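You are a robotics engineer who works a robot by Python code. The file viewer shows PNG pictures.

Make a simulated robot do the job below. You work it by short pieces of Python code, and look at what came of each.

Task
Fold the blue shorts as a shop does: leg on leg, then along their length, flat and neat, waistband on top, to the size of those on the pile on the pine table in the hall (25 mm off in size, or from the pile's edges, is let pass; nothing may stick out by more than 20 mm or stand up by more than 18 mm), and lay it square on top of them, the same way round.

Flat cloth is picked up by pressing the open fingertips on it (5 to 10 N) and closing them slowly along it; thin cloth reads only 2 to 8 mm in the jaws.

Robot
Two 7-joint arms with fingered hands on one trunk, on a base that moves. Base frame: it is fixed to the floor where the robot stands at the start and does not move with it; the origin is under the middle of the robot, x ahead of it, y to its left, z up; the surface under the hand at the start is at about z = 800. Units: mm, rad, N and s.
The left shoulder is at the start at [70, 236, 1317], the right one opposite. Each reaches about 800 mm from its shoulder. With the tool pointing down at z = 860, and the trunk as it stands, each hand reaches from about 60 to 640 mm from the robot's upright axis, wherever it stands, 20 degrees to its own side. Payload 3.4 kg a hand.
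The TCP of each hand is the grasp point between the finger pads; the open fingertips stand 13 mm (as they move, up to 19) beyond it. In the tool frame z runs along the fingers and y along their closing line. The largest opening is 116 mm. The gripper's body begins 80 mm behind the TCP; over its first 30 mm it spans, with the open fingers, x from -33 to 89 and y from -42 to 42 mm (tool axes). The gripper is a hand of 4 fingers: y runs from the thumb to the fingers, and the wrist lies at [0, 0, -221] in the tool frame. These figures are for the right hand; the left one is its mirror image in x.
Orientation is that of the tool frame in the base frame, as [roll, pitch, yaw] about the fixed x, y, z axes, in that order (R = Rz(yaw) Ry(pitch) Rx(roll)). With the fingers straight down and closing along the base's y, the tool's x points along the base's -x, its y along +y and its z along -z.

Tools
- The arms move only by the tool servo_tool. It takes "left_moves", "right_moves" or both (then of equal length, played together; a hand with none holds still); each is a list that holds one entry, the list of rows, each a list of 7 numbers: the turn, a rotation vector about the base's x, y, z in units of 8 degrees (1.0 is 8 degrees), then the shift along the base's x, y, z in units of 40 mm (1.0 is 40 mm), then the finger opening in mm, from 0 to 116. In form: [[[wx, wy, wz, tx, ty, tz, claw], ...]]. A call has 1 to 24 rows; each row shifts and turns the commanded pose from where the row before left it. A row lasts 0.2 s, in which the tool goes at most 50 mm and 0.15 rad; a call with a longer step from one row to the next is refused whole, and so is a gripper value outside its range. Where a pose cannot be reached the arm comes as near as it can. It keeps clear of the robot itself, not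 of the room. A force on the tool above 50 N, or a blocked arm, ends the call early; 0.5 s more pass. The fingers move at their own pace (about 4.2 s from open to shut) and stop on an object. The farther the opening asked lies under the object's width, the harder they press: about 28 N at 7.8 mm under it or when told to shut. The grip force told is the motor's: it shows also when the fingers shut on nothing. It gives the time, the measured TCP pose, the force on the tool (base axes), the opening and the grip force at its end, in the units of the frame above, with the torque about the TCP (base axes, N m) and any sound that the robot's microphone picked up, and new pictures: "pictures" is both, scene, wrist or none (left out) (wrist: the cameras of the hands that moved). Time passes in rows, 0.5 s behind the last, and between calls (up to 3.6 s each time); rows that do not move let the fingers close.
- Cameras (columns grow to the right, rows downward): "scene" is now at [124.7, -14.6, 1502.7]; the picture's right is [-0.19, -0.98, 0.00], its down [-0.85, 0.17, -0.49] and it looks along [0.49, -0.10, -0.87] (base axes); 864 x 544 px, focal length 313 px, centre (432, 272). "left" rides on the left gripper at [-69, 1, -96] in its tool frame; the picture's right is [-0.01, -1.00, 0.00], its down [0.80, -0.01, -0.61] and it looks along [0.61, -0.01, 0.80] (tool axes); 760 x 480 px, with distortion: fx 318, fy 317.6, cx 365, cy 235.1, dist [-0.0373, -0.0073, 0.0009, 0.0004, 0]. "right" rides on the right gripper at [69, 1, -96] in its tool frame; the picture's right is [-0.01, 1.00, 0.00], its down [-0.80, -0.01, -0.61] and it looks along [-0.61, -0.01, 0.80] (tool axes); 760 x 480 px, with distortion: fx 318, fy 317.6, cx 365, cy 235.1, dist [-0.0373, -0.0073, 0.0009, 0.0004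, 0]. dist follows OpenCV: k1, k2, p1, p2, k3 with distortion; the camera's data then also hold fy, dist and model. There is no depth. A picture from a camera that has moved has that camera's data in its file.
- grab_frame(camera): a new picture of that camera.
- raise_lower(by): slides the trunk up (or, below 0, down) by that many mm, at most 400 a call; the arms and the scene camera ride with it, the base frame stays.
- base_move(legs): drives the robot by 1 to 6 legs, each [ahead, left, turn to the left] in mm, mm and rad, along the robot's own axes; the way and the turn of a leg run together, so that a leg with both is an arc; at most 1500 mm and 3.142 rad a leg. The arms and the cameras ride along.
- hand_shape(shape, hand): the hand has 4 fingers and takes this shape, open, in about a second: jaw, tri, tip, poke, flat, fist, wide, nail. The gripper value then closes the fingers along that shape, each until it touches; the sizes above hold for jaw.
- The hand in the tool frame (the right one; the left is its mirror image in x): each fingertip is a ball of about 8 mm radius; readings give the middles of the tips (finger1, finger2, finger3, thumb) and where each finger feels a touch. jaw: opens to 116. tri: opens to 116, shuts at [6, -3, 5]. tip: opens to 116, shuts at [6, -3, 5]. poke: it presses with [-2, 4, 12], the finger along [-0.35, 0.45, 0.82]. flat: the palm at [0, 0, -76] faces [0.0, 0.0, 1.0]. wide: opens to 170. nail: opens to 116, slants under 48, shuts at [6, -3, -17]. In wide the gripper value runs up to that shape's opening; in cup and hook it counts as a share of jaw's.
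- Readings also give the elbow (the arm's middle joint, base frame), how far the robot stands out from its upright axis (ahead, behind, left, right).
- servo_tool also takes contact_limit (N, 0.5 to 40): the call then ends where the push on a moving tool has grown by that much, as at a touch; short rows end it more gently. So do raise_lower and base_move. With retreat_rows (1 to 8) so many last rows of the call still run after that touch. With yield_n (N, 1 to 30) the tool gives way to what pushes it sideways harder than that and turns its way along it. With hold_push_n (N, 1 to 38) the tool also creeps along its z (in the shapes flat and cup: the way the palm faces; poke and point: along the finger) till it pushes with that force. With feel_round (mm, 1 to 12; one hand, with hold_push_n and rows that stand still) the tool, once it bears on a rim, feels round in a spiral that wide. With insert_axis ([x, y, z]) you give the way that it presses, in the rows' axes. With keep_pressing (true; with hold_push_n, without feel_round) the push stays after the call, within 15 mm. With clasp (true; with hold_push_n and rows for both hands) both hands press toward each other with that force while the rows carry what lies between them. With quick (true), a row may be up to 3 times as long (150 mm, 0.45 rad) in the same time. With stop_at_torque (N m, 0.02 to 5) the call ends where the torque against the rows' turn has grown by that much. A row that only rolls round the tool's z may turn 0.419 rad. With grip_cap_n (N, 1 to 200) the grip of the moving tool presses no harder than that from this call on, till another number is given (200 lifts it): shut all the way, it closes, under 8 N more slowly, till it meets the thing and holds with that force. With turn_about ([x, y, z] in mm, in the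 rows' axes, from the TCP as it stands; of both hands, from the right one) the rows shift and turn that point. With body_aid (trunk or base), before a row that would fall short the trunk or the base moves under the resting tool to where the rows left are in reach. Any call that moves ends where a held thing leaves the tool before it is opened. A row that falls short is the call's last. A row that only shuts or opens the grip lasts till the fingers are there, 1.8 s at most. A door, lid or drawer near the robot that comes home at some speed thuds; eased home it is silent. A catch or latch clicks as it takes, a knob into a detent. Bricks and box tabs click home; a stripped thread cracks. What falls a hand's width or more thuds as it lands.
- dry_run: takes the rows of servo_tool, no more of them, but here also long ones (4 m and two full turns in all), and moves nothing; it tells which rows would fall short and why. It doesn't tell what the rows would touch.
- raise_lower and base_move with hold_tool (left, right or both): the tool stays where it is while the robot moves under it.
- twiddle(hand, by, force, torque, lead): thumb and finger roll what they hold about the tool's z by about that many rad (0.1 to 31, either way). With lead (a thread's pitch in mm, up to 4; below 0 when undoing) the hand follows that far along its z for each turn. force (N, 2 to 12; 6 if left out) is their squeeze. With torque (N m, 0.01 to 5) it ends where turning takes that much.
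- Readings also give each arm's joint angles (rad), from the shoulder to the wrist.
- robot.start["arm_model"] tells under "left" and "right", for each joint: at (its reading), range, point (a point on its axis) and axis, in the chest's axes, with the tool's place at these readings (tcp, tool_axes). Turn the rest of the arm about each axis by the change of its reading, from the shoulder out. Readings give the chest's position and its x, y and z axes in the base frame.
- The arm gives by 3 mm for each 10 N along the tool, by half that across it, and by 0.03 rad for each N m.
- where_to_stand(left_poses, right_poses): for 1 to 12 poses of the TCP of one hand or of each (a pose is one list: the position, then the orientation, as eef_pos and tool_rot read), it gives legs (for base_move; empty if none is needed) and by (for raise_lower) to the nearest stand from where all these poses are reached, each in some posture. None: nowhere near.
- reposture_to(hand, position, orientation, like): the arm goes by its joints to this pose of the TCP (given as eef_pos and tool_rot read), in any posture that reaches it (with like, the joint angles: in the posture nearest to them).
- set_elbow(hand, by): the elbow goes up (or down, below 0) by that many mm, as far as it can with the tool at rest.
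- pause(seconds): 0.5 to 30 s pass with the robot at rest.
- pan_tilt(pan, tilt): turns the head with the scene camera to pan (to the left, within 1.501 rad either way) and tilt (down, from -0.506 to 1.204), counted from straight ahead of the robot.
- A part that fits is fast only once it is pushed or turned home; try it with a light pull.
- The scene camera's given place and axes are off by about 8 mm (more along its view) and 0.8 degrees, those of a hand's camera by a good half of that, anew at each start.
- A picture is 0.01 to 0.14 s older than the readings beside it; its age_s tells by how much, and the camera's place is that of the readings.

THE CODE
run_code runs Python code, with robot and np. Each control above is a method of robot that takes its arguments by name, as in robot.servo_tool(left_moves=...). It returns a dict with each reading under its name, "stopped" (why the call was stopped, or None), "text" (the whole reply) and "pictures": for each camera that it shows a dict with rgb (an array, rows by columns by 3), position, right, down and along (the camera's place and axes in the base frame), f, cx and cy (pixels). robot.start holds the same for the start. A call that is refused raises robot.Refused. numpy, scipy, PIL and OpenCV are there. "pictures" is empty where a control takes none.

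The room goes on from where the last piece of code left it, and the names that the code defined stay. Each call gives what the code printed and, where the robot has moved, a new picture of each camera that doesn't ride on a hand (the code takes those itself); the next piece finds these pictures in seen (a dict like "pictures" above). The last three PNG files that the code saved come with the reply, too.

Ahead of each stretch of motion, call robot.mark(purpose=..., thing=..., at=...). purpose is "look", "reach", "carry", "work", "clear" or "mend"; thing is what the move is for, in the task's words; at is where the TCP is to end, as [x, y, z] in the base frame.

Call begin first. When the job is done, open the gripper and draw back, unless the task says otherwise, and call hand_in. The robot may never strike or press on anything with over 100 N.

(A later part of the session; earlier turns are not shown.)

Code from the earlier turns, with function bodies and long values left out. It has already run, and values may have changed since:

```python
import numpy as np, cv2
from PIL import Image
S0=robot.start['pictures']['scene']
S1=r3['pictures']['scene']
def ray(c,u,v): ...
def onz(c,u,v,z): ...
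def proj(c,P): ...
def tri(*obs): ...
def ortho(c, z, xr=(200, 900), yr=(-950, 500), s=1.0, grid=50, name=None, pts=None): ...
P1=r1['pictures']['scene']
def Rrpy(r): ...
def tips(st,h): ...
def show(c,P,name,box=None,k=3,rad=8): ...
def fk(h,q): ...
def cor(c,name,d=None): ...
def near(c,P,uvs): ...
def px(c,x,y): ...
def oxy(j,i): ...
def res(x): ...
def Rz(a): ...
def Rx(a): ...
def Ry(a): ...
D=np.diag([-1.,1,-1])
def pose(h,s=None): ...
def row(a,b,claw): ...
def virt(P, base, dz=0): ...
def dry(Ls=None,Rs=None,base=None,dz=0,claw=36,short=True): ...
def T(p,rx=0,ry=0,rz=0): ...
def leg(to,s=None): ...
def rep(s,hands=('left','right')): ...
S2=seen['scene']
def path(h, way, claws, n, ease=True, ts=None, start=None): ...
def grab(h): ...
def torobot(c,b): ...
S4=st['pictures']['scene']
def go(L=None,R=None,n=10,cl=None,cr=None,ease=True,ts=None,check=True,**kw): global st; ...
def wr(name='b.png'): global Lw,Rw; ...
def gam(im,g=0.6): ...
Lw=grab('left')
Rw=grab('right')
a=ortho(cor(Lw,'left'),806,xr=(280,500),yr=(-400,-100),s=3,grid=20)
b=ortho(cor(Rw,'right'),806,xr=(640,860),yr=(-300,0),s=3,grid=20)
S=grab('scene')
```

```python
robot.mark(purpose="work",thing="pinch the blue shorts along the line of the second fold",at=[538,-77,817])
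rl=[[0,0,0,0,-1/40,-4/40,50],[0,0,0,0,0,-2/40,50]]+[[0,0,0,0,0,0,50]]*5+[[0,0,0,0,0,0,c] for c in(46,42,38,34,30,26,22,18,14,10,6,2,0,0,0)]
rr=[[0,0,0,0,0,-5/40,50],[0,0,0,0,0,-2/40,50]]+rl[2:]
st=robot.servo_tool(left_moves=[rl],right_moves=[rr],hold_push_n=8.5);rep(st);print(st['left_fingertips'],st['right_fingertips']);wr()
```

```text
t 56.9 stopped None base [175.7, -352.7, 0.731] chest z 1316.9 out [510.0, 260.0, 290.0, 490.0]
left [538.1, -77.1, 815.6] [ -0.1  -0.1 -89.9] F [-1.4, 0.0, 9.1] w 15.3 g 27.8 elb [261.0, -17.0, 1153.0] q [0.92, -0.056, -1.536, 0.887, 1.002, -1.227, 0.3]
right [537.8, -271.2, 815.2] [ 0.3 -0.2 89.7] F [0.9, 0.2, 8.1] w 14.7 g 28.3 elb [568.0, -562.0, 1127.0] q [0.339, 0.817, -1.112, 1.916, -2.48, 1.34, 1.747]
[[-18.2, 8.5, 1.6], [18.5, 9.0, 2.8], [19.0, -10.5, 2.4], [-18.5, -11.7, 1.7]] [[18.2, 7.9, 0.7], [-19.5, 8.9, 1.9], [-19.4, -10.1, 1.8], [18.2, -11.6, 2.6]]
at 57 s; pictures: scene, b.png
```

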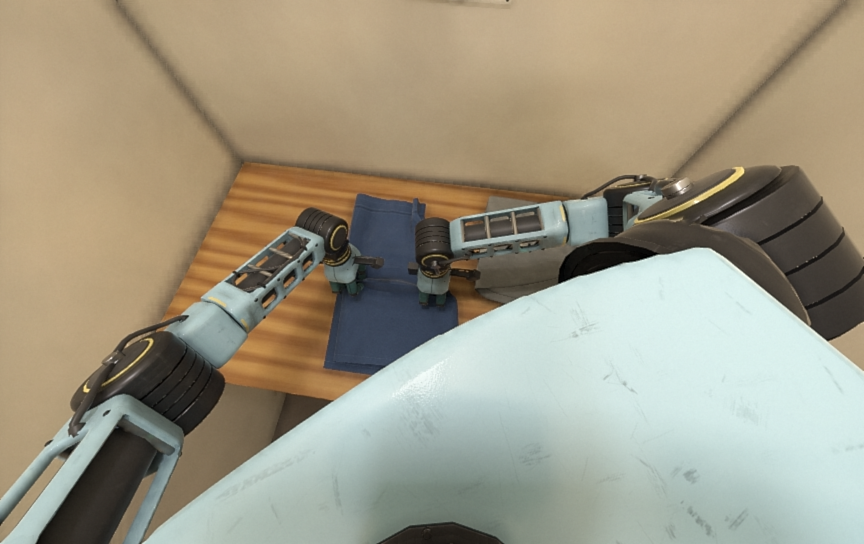

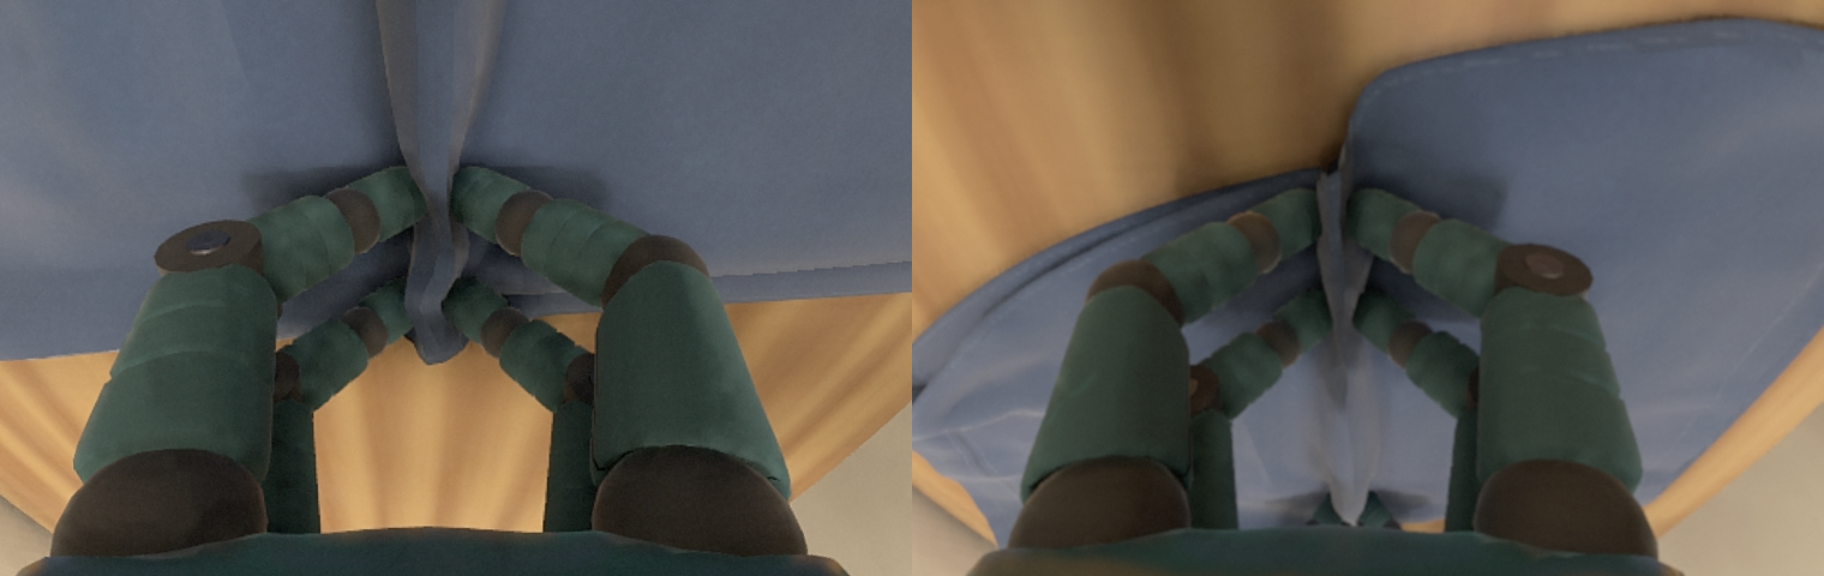

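```python
S=seen['scene'];a=ortho(cor(S,'scene'),806,xr=(270,880),yr=(-400,60),s=1.7,grid=50)
robot.mark(purpose="work",thing="fold the blue shorts along their length",at=[538,-77,870])
go([T((538,-76,870),0,0,-90)],[T((538,-272,870),0,0,90)],n=7,cl=[0,0],cr=[0,0]);wr()
S=grab('scene');b=ortho(cor(S,'scene'),806,xr=(270,880),yr=(-400,60),s=1.7,grid=50)
Image.fromarray(gam(np.hstack([a,b]),0.7)).save('a.png')
```

```text
t 58.8 stopped None base [175.7, -352.7, 0.731] chest z 1316.8 out [510.0, 260.0, 290.0, 500.0]
left [538.3, -75.9, 867.0] [ -0.1  -0.1 -89.9] F [-0.5, -1.1, -0.7] w 15.0 g 28.1 elb [253.0, 10.0, 1166.0] q [0.983, 0.038, -1.492, 1.117, 1.012, -1.361, 0.384]
right [537.9, -272.0, 866.7] [-0.1 -0.1 90.1] F [0.6, 1.2, -1.2] w 14.4 g 28.3 elb [579.0, -569.0, 1142.0] q [0.374, 0.88, -1.065, 2.08, -2.41, 1.47, 1.782]
at 60 s; pictures: scene, b.png, a.png
```

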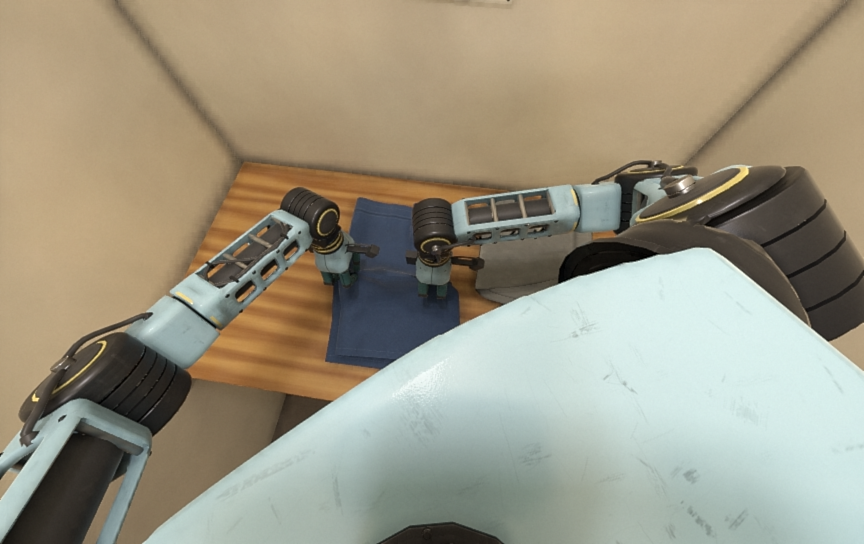

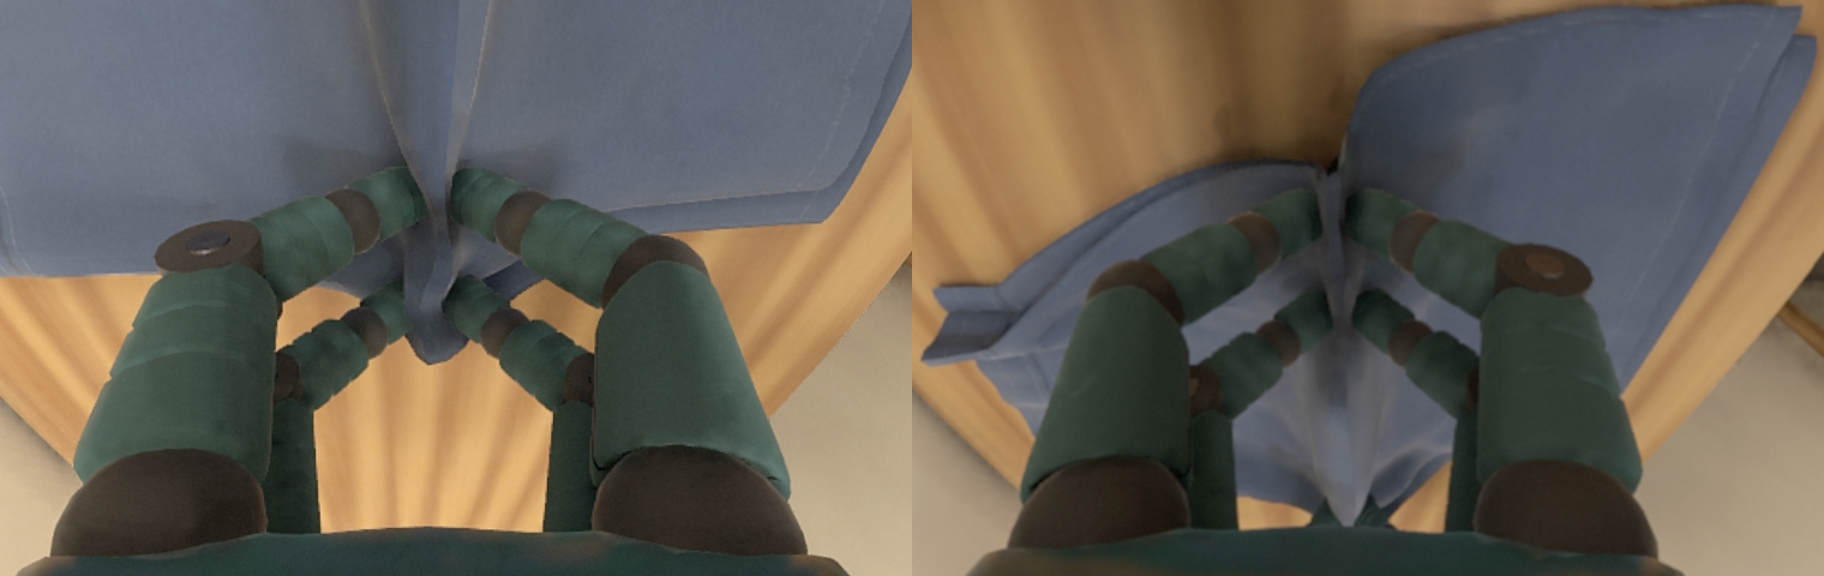

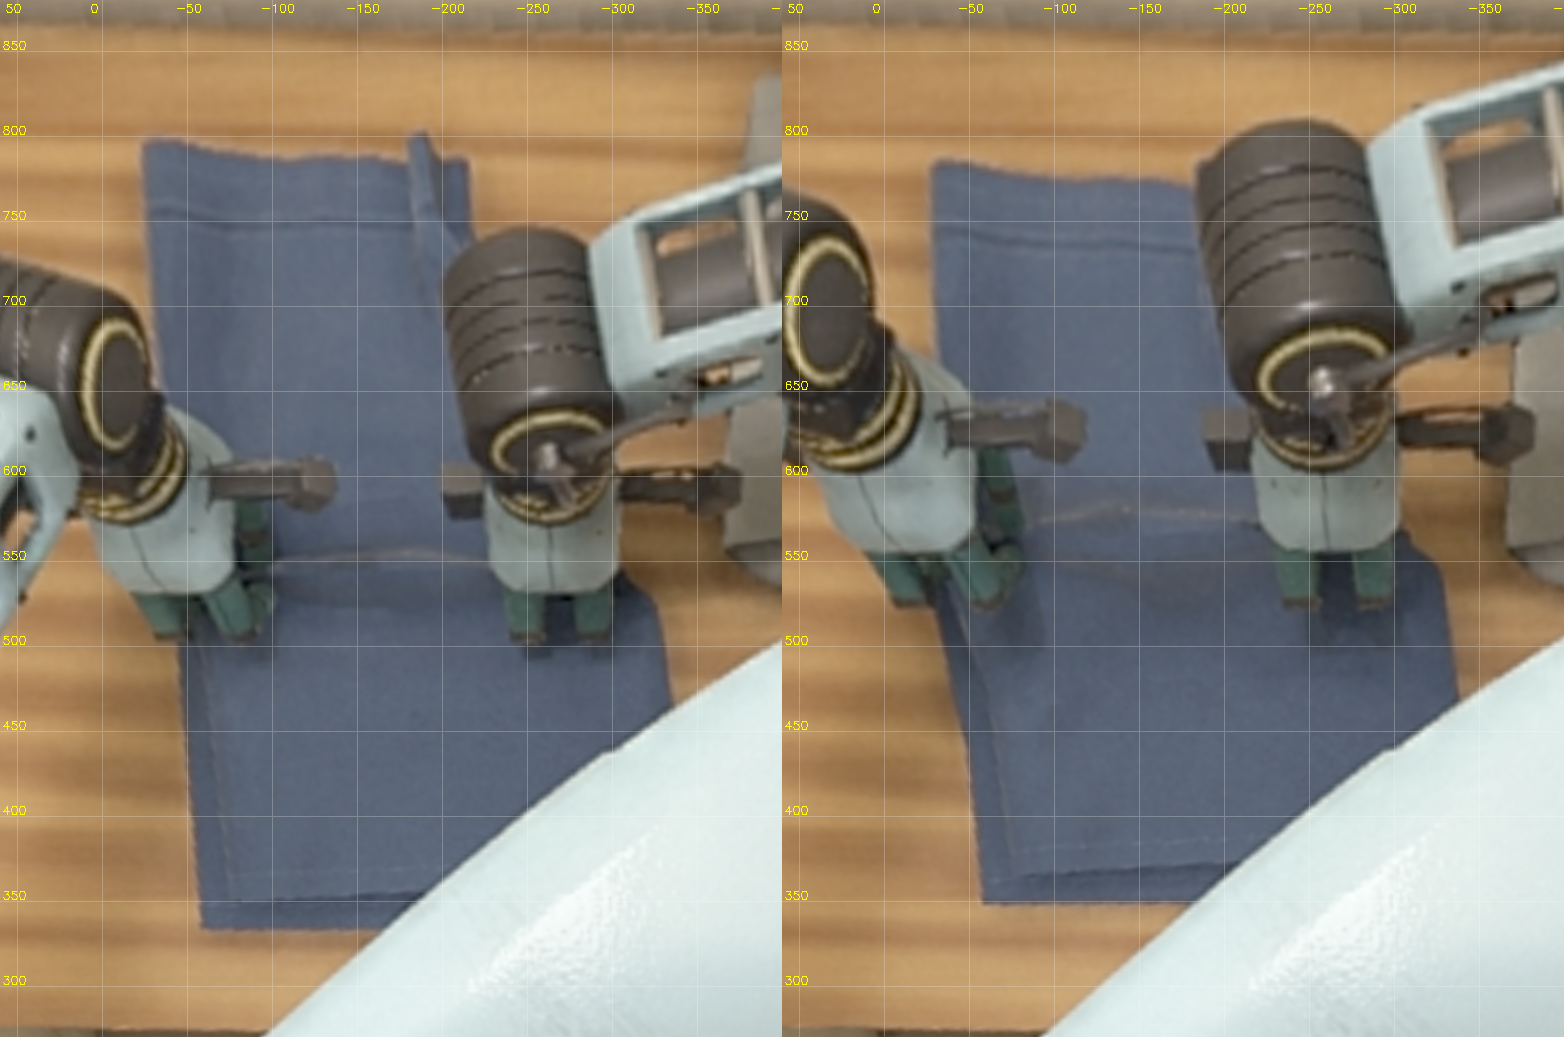

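```python
def bearing2(obs):
    A=[];b=[]
    for c,u,v in obs:
        o,d=ray(cor(c,'scene'),u,v);n=np.array([-d[1],d[0]]);n/=np.linalg.norm(n);A.append(n);b.append(n@o[:2])
    return np.linalg.lstsq(np.array(A),np.array(b),rcond=None)[0].round()
print('back right corner',bearing2([(S1,740,68),(S1,770,22),(S,800,55),(S,740,113),(S2,760,272),(S0,690,42),(P1,130,140)]))
print('back left corner',bearing2([(S1,225,72),(S,180,78),(S2,325,90),(S4,352,65)]))
print('floor',[onz(cor(S1,'scene'),u,v,0).round() for u,v in[(598,383),(600,392),(617,410),(630,440),(645,460)]])
print('door',[onz(cor(P1,'scene'),u,v,0).round() for u,v in[(530,538),(600,543)]])
o,d=ray(cor(P1,'scene'),432,324);print('handle',[ (o+d*(y-o[1])/d[1]).round() for y in(-780,-830)])
for u,v in[(375,100),(392,100),(362,100),(385,250)]:
    o,d=ray(cor(P1,'scene'),u,v);print('frame',[ (o+d*(y-o[1])/d[1]).round() for y in(-795,-835)])
go([T((538,-76,965),0,0,-90)],[T((538,-272,965),0,0,90)],n=8,cl=[0,0],cr=[0,0]);wr()
```

```text
back right corner [ 864. -804.]
back left corner [908. 377.]
floor [array([ 411., -793.,    0.]), array([ 372., -787.,    0.]), array([ 291., -832.,    0.]), array([ 172., -838.,    0.]), array([  96., -867.,    0.])]
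door [array([-241., -843.,    0.]), array([-522., -861.,    0.])]
handle [array([ 156., -780., 1077.]), array([ 163., -830., 1042.])]
frame [array([ 271., -795., 1600.]), array([ 283., -835., 1602.])]
frame [array([ 236., -795., 1599.]), array([ 246., -835., 1602.])]
frame [array([ 299., -795., 1600.]), array([ 312., -835., 1603.])]
frame [array([ 274., -795., 1275.]), array([ 286., -835., 1259.])]
t 64.4 stopped None base [175.7, -352.7, 0.731] chest z 1316.8 out [510.0, 260.0, 300.0, 520.0]
left [538.0, -75.3, 964.9] [  0.4   0.  -90.4] F [-0.7, -1.2, -1.3] w 15.0 g 28.1 elb [254.0, 39.0, 1201.0] q [1.119, 0.113, -1.415, 1.361, 1.105, -1.571, 0.473]
right [538.0, -271.7, 965.1] [-0.1 -0.1 90.1] F [0.3, 0.9, -0.7] w 14.4 g 28.0 elb [598.0, -570.0, 1165.0] q [0.478, 0.942, -0.932, 2.313, -2.211, 1.703, 1.855]
at 65 s; pictures: scene, b.png
```

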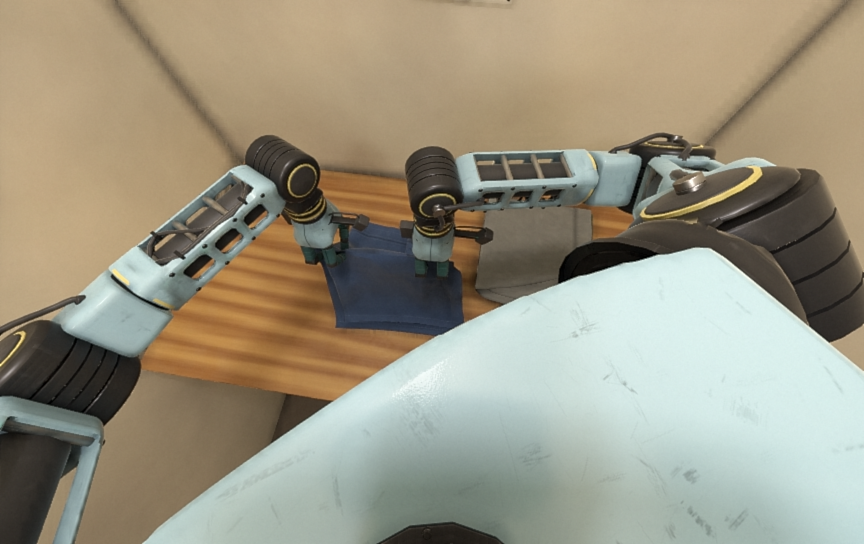

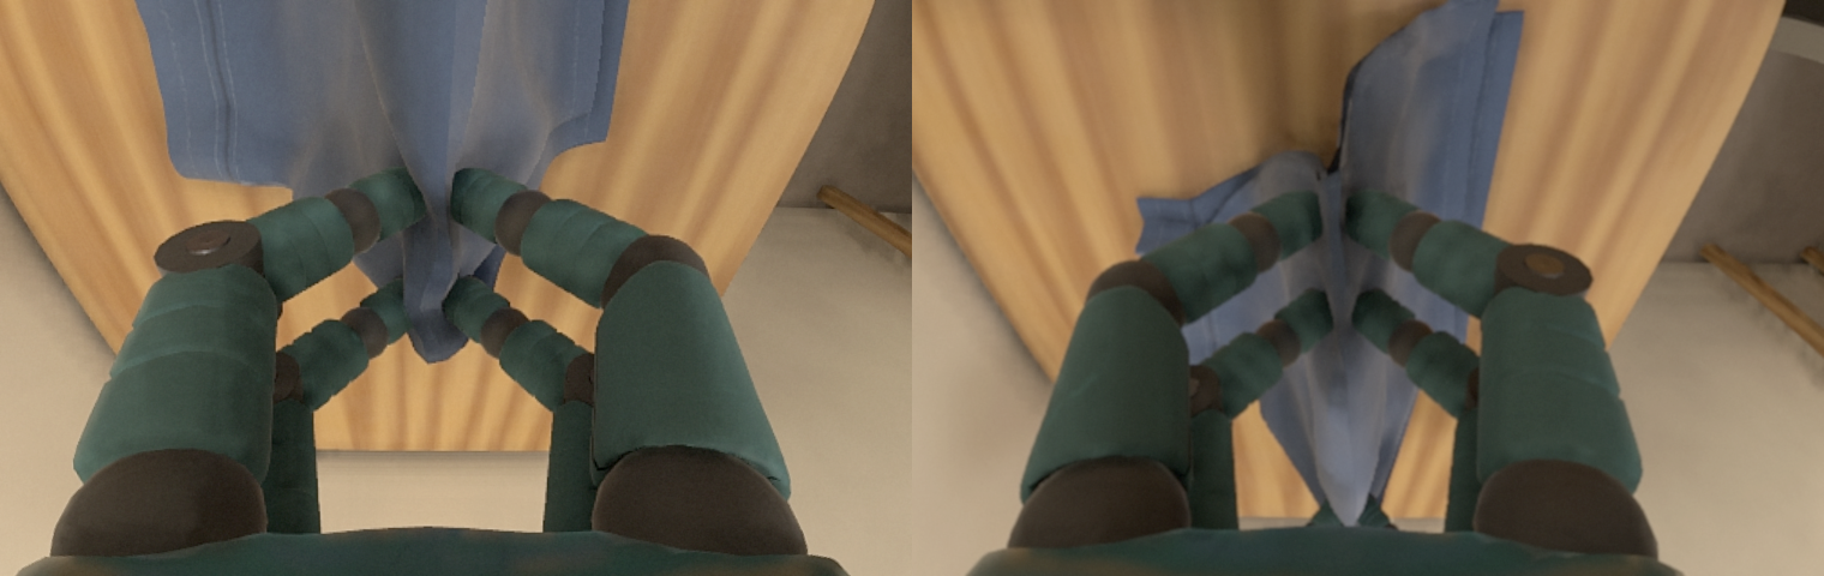

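```python
def pk(c,yaw,tilt,half=98.0,ty=0):
    # packet held at centre c; yaw: turn from the grasp; tilt: wrists lean to the legs' side
    R=Rz(yaw);c=np.array(c,float);e=R@np.array([0,half,0.])
    return (c+e,R@Ry(-tilt)@Rx(ty)@Rz(-90)@D),(c-e,R@Ry(-tilt)@Rx(ty)@Rz(90)@D)
def drypk(ps,base=None,dz=0): return dry([p[0] for p in ps],[p[1] for p in ps],base=base,dz=dz,claw=0)
CAR=pk((578,-75,1140),-6,25)
print(drypk([pk((542,-168,1060),0,10),CAR]))
bb=st['robot x, y, heading']
def ride(P,base):
    R=Rz(base[2]-np.degrees(bb[2]));return R@(P[0]-[bb[0],bb[1],0])+[base[0],base[1],0],R@P[1]
for B4 in[(232,-250,-38),(232,-270,-35),(215,-250,-42)]:
    c=(ride(CAR[0],B4),ride(CAR[1],B4));print(B4,c[0][0].round(),c[1][0].round())
    for dz in(0,-80):
        print('  ',dz,drypk([c,pk((659,-690,1125),-93,35),pk((665,-570,1030),-93,38),pk((671,-450,920),-93,42),pk((676,-375,845),-93,45),pk((677,-335,850),-93,45)],base=B4,dz=dz))
```

```text
every row is in reach
(232, -250, -38) [ 674. -590. 1140.] [ 478. -604. 1140.]
   0 right hand would fall short: row 4, 5, 6 (row 4: the arm would meet the robot's body; short by 10.0 mm and 0.0 rad; no clear posture reaches the last pose from here; it does with the base 0.0 mm ahead and 200.0 to the left; with body_aid the robot looks for a place from which the rows are in reach)
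   -80 right hand would fall short: row 5, 6 (row 5: the arm would meet the robot's body; short by 95.0 mm and 0.052 rad; no clear posture reaches the last pose from here; it does with the base 0.0 mm ahead and 200.0 to the left; with body_aid the robot looks for a place from which the rows are in reach)
(232, -270, -35) [ 691. -587. 1140.] [ 497. -611. 1140.]
   0 right hand would fall short: row 4, 5, 6 (row 4: the arm would meet the robot's body; short by 10.0 mm and 0.0 rad; no clear posture reaches the last pose from here; it does with the base 0.0 mm ahead and 200.0 to the left; with body_aid the robot looks for a place from which the rows are in reach)
   -80 right hand would fall short: row 5, 6 (row 5: the arm would meet the robot's body; short by 95.0 mm and 0.052 rad; no clear posture reaches the last pose from here; it does with the base 0.0 mm ahead and 200.0 to the left; with body_aid the robot looks for a place from which the rows are in reach)
(215, -250, -42) [ 632. -620. 1140.] [ 436. -621. 1140.]
   0 right hand would fall short: row 4, 5, 6 (row 4: the arm would meet the robot's body; short by 51.0 mm and 0.017 rad; no clear posture reaches the last pose from here; it does with the base 0.0 mm ahead and 200.0 to the left; with body_aid the robot looks for a place from which the rows are in reach)
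   -80 right hand would fall short: row 4, 5, 6 (row 4: the arm would meet the robot's body; short by 31.0 mm and 0.017 rad; no clear posture reaches the last pose from here; it does with the base 0.0 mm ahead and 200.0 to the left; with body_aid the robot looks for a place from which the rows are in reach)
at 65 s; pictures: scene
```

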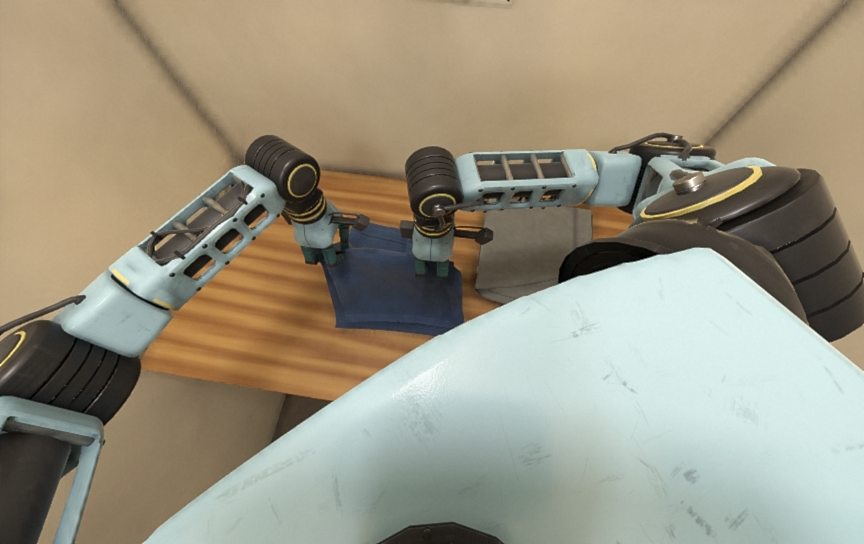

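```python
import time
def pk2(c,yaw,tl,tr,yl=0,yr=0,half=98.0):
    return pk(c,yaw,tl,half,yl)[0],pk(c,yaw,tr,half,yr)[1]
print(pk((0,0,0),-90,0,98,15)[0][1][:,2])
t0=time.time()
for B4 in[(235,-250,-35),(232,-200,-38),(225,-170,-45),(240,-200,-28),(232,-150,-38),(240,-290,-28)]:
    c=(ride(CAR[0],B4),ride(CAR[1],B4))
    for tl,tr,yl,yr in[(40,40,0,0),(30,30,0,0),(40,25,0,0),(40,40,0,15)]:
        t=drypk([c,pk2((660,-675,1105),-93,40,35,15,10),pk2((665,-570,1020),-93,40,tr,10,yr),pk2((671,-460,915),-93,tl,tr,5,yr),pk2((676,-385,845),-93,tl,tr,yl,yr),pk2((677,-345,850),-93,tl,tr,yl,yr)],base=B4)
        print(B4,(tl,tr,yl,yr),' | '.join(x.split(';')[0].replace('hand would fall short','') +x.split(';')[1][:20] if ';' in x else x for x in t.split('\n')))
print(time.time()-t0)
```

```text
[ 2.58819045e-01  5.74693726e-17 -9.65925826e-01]
(235, -250, -35) (40, 40, 0, 0) right : row 5, 6 (row 5: the arm would meet the robot's body short by 80.0 mm an
(235, -250, -35) (30, 30, 0, 0) right : row 5, 6 (row 5: the arm would meet the robot's body short by 39.0 mm an
(235, -250, -35) (40, 25, 0, 0) right : row 5, 6 (row 5: the arm would meet the robot's body short by 19.0 mm an
(235, -250, -35) (40, 40, 0, 15) right : row 5, 6 (row 5: the arm would meet the robot's body short by 43.0 mm an
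(232, -200, -38) (40, 40, 0, 0) right : row 5, 6 (row 5: the arm would meet the robot's body short by 57.0 mm an
(232, -200, -38) (30, 30, 0, 0) right : row 5, 6 (row 5: the arm would meet the robot's body short by 17.0 mm an
(232, -200, -38) (40, 25, 0, 0) right : row 6 (row 6: the arm would meet the robot's body short by 37.0 mm an
(232, -200, -38) (40, 40, 0, 15) right : row 5, 6 (row 5: the arm would meet the robot's body short by 12.0 mm an
(225, -170, -45) (40, 40, 0, 0) right : row 5, 6 (row 5: the arm would meet the robot's body short by 88.0 mm an
(225, -170, -45) (30, 30, 0, 0) right : row 5, 6 (row 5: the arm would meet the robot's body short by 49.0 mm an
(225, -170, -45) (40, 25, 0, 0) right : row 5, 6 (row 5: the arm would meet the robot's body short by 30.0 mm an
(225, -170, -45) (40, 40, 0, 15) right : row 5, 6 (row 5: the arm would meet the robot's body short by 33.0 mm an
(240, -200, -28) (40, 40, 0, 0) left : row 2 (row 2: joint 2 at its end (1 is at the shoulder) short by 21.0 mm an | right : row 6 (row 6: the arm would meet the robot's body short by 30.0 mm an
(240, -200, -28) (30, 30, 0, 0) left : row 2 (row 2: joint 2 at its end (1 is at the shoulder) short by 21.0 mm an
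(240, -200, -28) (40, 25, 0, 0) left : row 2 (row 2: joint 2 at its end (1 is at the shoulder) short by 21.0 mm an
(240, -200, -28) (40, 40, 0, 15) left : row 2 (row 2: joint 2 at its end (1 is at the shoulder) short by 21.0 mm an
(232, -150, -38) (40, 40, 0, 0) left : row 2 (row 2: the arm is stretched short by 27.0 mm an | right : row 5, 6 (row 5: the arm would meet the robot's body short by 17.0 mm an
(232, -150, -38) (30, 30, 0, 0) left : row 2 (row 2: the arm is stretched short by 27.0 mm an | right : row 6 (row 6: the arm would meet the robot's body short by 9.0 mm and
(232, -150, -38) (40, 25, 0, 0) left : row 2 (row 2: the arm is stretched short by 27.0 mm an
(232, -150, -38) (40, 40, 0, 15) left : row 2 (row 2: the arm is stretched short by 27.0 mm an | right : row 6 (row 6: the arm would meet the robot's body short by 4.0 mm and
(240, -290, -28) (40, 40, 0, 0) right : row 5, 6 (row 5: the arm would meet the robot's body short by 77.0 mm an
(240, -290, -28) (30, 30, 0, 0) right : row 5, 6 (row 5: the arm would meet the robot's body short by 31.0 mm an
(240, -290, -28) (40, 25, 0, 0) right : row 5, 6 (row 5: the arm would meet the robot's body short by 12.0 mm an
(240, -290, -28) (40, 40, 0, 15) right : row 5, 6 (row 5: the arm would meet the robot's body short by 46.0 mm an
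14.648653030395508
at 65 s; pictures: scene
```

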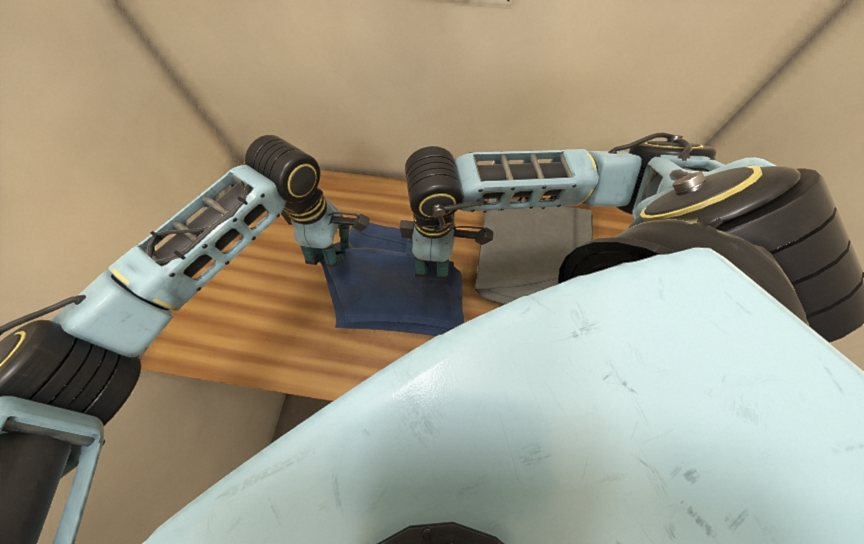

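```python
def gopk(ps,n,**kw): return go([p[0] for p in ps],[p[1] for p in ps],n=n,cl=[0]*(len(ps)+1),cr=[0]*(len(ps)+1),**kw)
robot.mark(purpose="carry",thing="the folded blue shorts, to the pile",at=[588,22,1135])
CAR=pk((578,-85,1135),-6,22)
gopk([pk((541,-170,1060),0,8),CAR],n=13);wr()
bb=st['robot x, y, heading'];B4=(232,-215,-36);lg=leg(B4)
def sweep(lg,pts):
    b0=st['robot x, y, heading']
    for f in np.linspace(0,1,7):
        th=lg[2]*f;V=np.array([[np.sin(th),-(1-np.cos(th))],[1-np.cos(th),np.sin(th)]])/lg[2]
        d=Rz(np.degrees(b0[2]))[:2,:2]@V@np.array(lg[:2])
        print(round(f,2),(np.array(b0[:2])+d).round(),[(Rz(np.degrees(th))[:2,:2]@(np.array(P[:2])-b0[:2])+b0[:2]+d).round() for P in pts])
sweep(lg,[st['left_eef_pos'],st['right_eef_pos'],st['left_elbow'],st['right_elbow']])
```

```text
t 68.0 stopped None base [175.7, -352.7, 0.731] chest z 1313.9 out [600.0, 260.0, 370.0, 440.0]
left [588.7, 13.2, 1135.3] [ -2.9 -21.8 -96.3] F [-1.3, -2.6, -1.7] w 14.4 g 27.2 elb [220.0, 93.0, 1254.0] q [1.3, 0.337, -1.133, 1.518, 1.197, -1.515, 0.234]
right [567.9, -181.6, 1135.1] [ -2.3 -21.6  83.6] F [-0.4, -0.4, -0.6] w 14.1 g 27.7 elb [655.0, -424.0, 1305.0] q [1.513, 0.63, -1.421, 2.171, -1.829, 1.958, 2.304]
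0.0 [ 176. -353.] [array([589.,  13.]), array([ 568., -182.]), array([220.,  93.]), array([ 655., -424.])]
0.17 [ 171. -326.] [array([656., -63.]), array([ 592., -248.]), array([314.,  98.]), array([ 622., -504.])]
0.33 [ 172. -300.] [array([ 704., -151.]), array([ 600., -318.]), array([407.,  82.]), array([ 572., -574.])]
0.5 [ 180. -274.] [array([ 731., -249.]), array([ 592., -387.]), array([494.,  45.]), array([ 507., -631.])]
0.67 [ 192. -250.] [array([ 735., -350.]), array([ 569., -454.]), array([571., -10.]), array([ 432., -672.])]
0.83 [ 210. -230.] [array([ 717., -449.]), array([ 531., -513.]), array([633., -82.]), array([ 349., -695.])]
1.0 [ 232. -215.] [array([ 676., -542.]), array([ 482., -563.]), array([ 677., -165.]), array([ 263., -699.])]
at 68 s; pictures: scene, b.png
```

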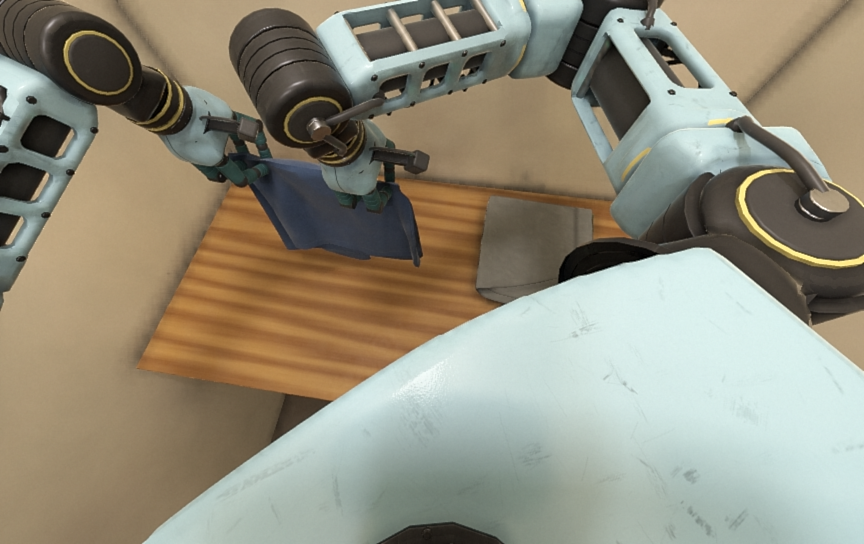

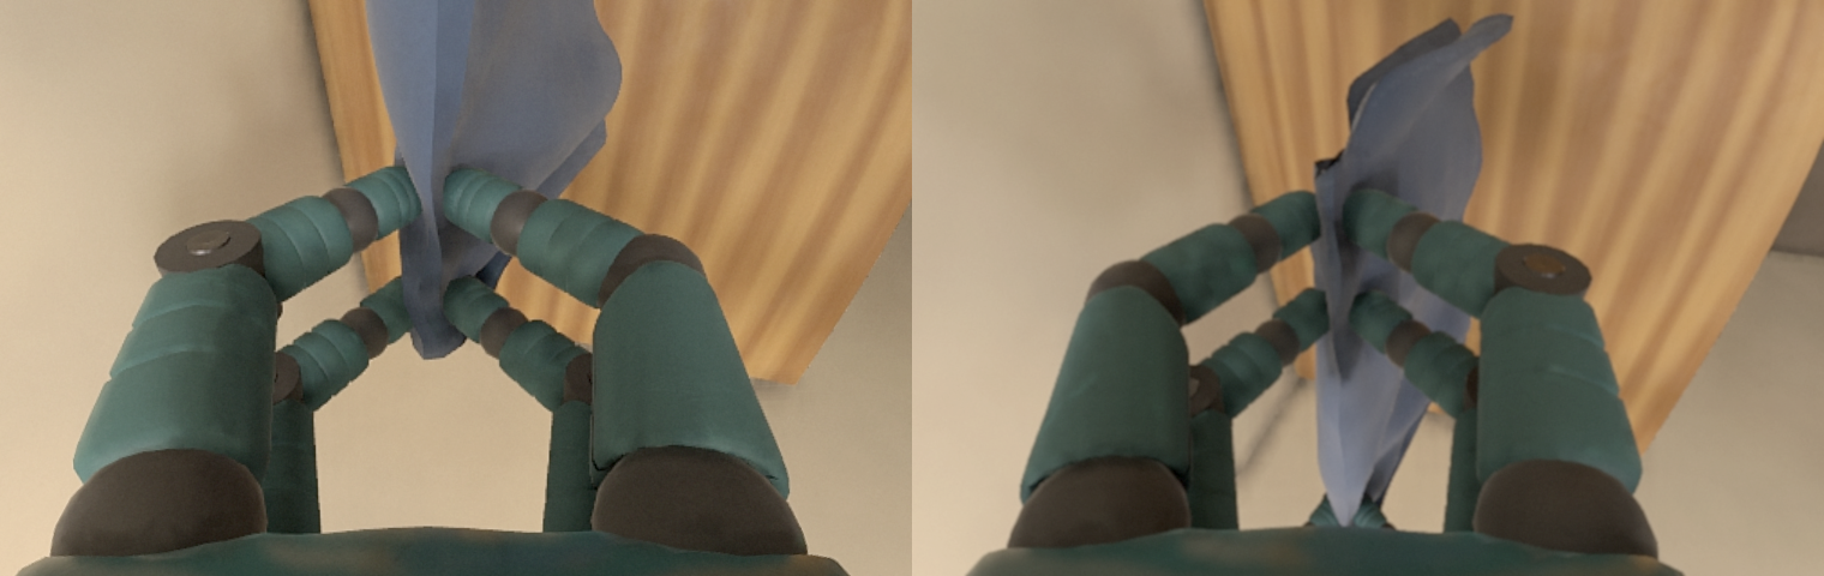

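```python
B4=(232,-202,-37)
cur=(pose('left'),pose('right'));c=(ride(cur[0],B4),ride(cur[1],B4))
t=drypk([pk2((660,-675,1105),-93,40,35,12,8),pk2((665,-570,1020),-93,40,35,8,4),pk2((671,-460,915),-93,40,35,4,0),pk2((676,-385,845),-93,40,35,0,0)],base=B4);print(t)
if 'row 1' not in t:
    robot.mark(purpose="carry",thing="the folded blue shorts, to the pile",at=[float(v) for v in c[0][0].round()])
    st=robot.base_move(legs=[leg(B4)]);rep(st)
    st=robot.pan_tilt(pan=0.0,tilt=1.05);wr()
```

```text
right hand would fall short: row 4 (row 4: the arm would meet the robot's body; short by 33.0 mm and 0.0 rad; the last pose is in reach with the trunk moved by -100.0 mm; with body_aid the robot looks for a place from which the rows are in reach)
t 74.1 stopped None base [229.8, -200.1, -0.647] chest z 1313.9 out [600.0, 260.0, 380.0, 440.0]
left [668.6, -534.9, 1135.3] [ -22.    -1.5 -175.1] F [-2.8, 0.9, -1.4] w 12.9 g 28.1 elb [678.0, -158.0, 1254.0] q [1.299, 0.339, -1.133, 1.524, 1.196, -1.515, 0.236]
right [473.6, -551.5, 1135.0] [-21.7  -1.9   4.7] F [-0.1, 0.5, -1.1] w 13.8 g 28.2 elb [252.0, -684.0, 1304.0] q [1.511, 0.63, -1.421, 2.175, -1.829, 1.958, 2.304]
at 76 s; pictures: scene, b.png
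```

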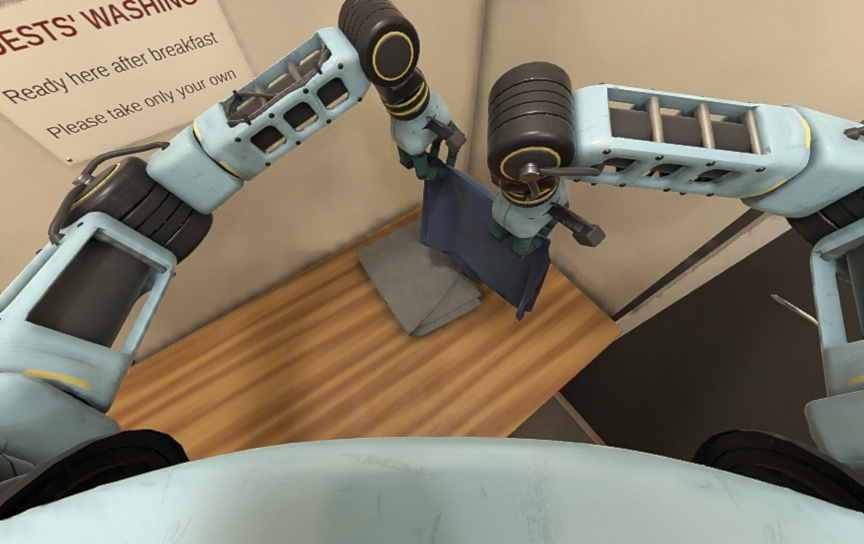

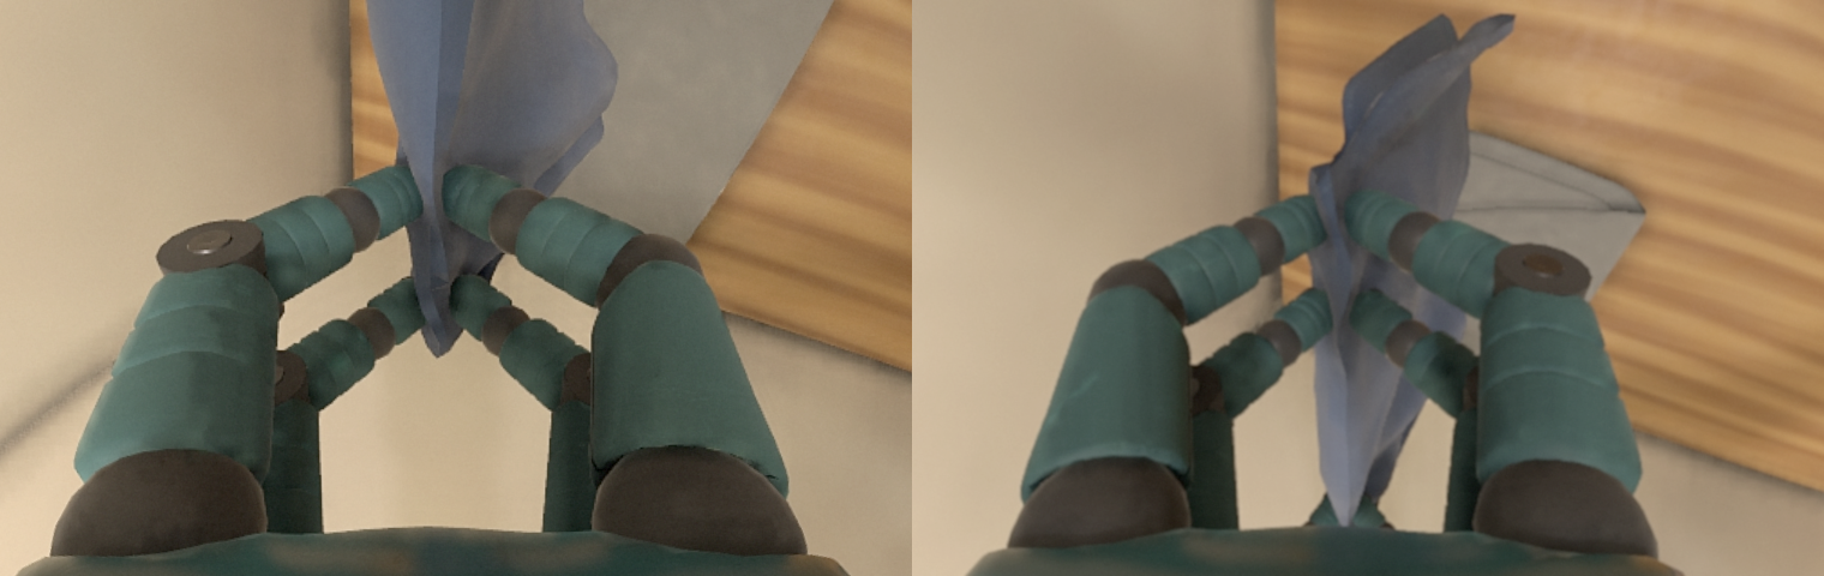

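```python
S=seen['scene']
a=cv2.resize(gam(S['rgb'])[130:345,340:600],None,fx=4.5,fy=4.5,interpolation=cv2.INTER_CUBIC);Image.fromarray(a).save('a.png')
a=ortho(cor(S,'scene'),827,xr=(480,860),yr=(-690,-330),s=1.7,grid=20);b=ortho(cor(Lw,'left'),827,xr=(480,860),yr=(-690,-330),s=1.7,grid=20);c=ortho(cor(Rw,'right'),827,xr=(480,860),yr=(-690,-330),s=1.7,grid=20)
Image.fromarray(gam(np.hstack([a,b,c]),0.8)).save('b.png')
print(st['left_fingertips'],st['right_fingertips'])
for tl,tr,yl,yr in[(40,35,0,0),(40,25,0,0),(30,25,0,0),(45,25,0,8),(40,30,0,12),(35,20,0,0)]:
    t=drypk([pk2((660,-675,1105),-93,40,32,12,8),pk2((665,-570,1020),-93,40,tr,8,yr),pk2((671,-460,915),-93,tl,tr,4,yr),pk2((676,-385,845),-93,tl,tr,yl,yr),pk2((677,-350,850),-93,tl,tr,yl,yr)])
    print((tl,tr,yl,yr),' | '.join(x.split(';')[0].replace('hand would fall short','') +x.split(';')[1][:20] if ';' in x else x for x in t.split('\n')))
```

```text
[[-19.2, 8.9, 2.9], [18.6, 6.3, 1.9], [19.2, -10.5, 3.3], [-19.1, -8.6, 1.1]] [[18.8, 7.0, 0.9], [-19.5, 8.9, 1.9], [-18.6, -8.7, 3.2], [16.2, -9.9, 2.0]]
(40, 35, 0, 0) right : row 4, 5 (row 4: the arm would meet the robot's body short by 31.0 mm an
(40, 25, 0, 0) right : row 5 (row 5: the arm would meet the robot's body short by 24.0 mm an
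(30, 25, 0, 0) right : row 5 (row 5: the arm would meet the robot's body short by 24.0 mm an
(45, 25, 0, 8) every row is in reach
(40, 30, 0, 12) right : row 5 (row 5: the arm would meet the robot's body short by 7.0 mm and
(35, 20, 0, 0) every row is in reach
at 79 s; pictures: scene, a.png, b.png
```

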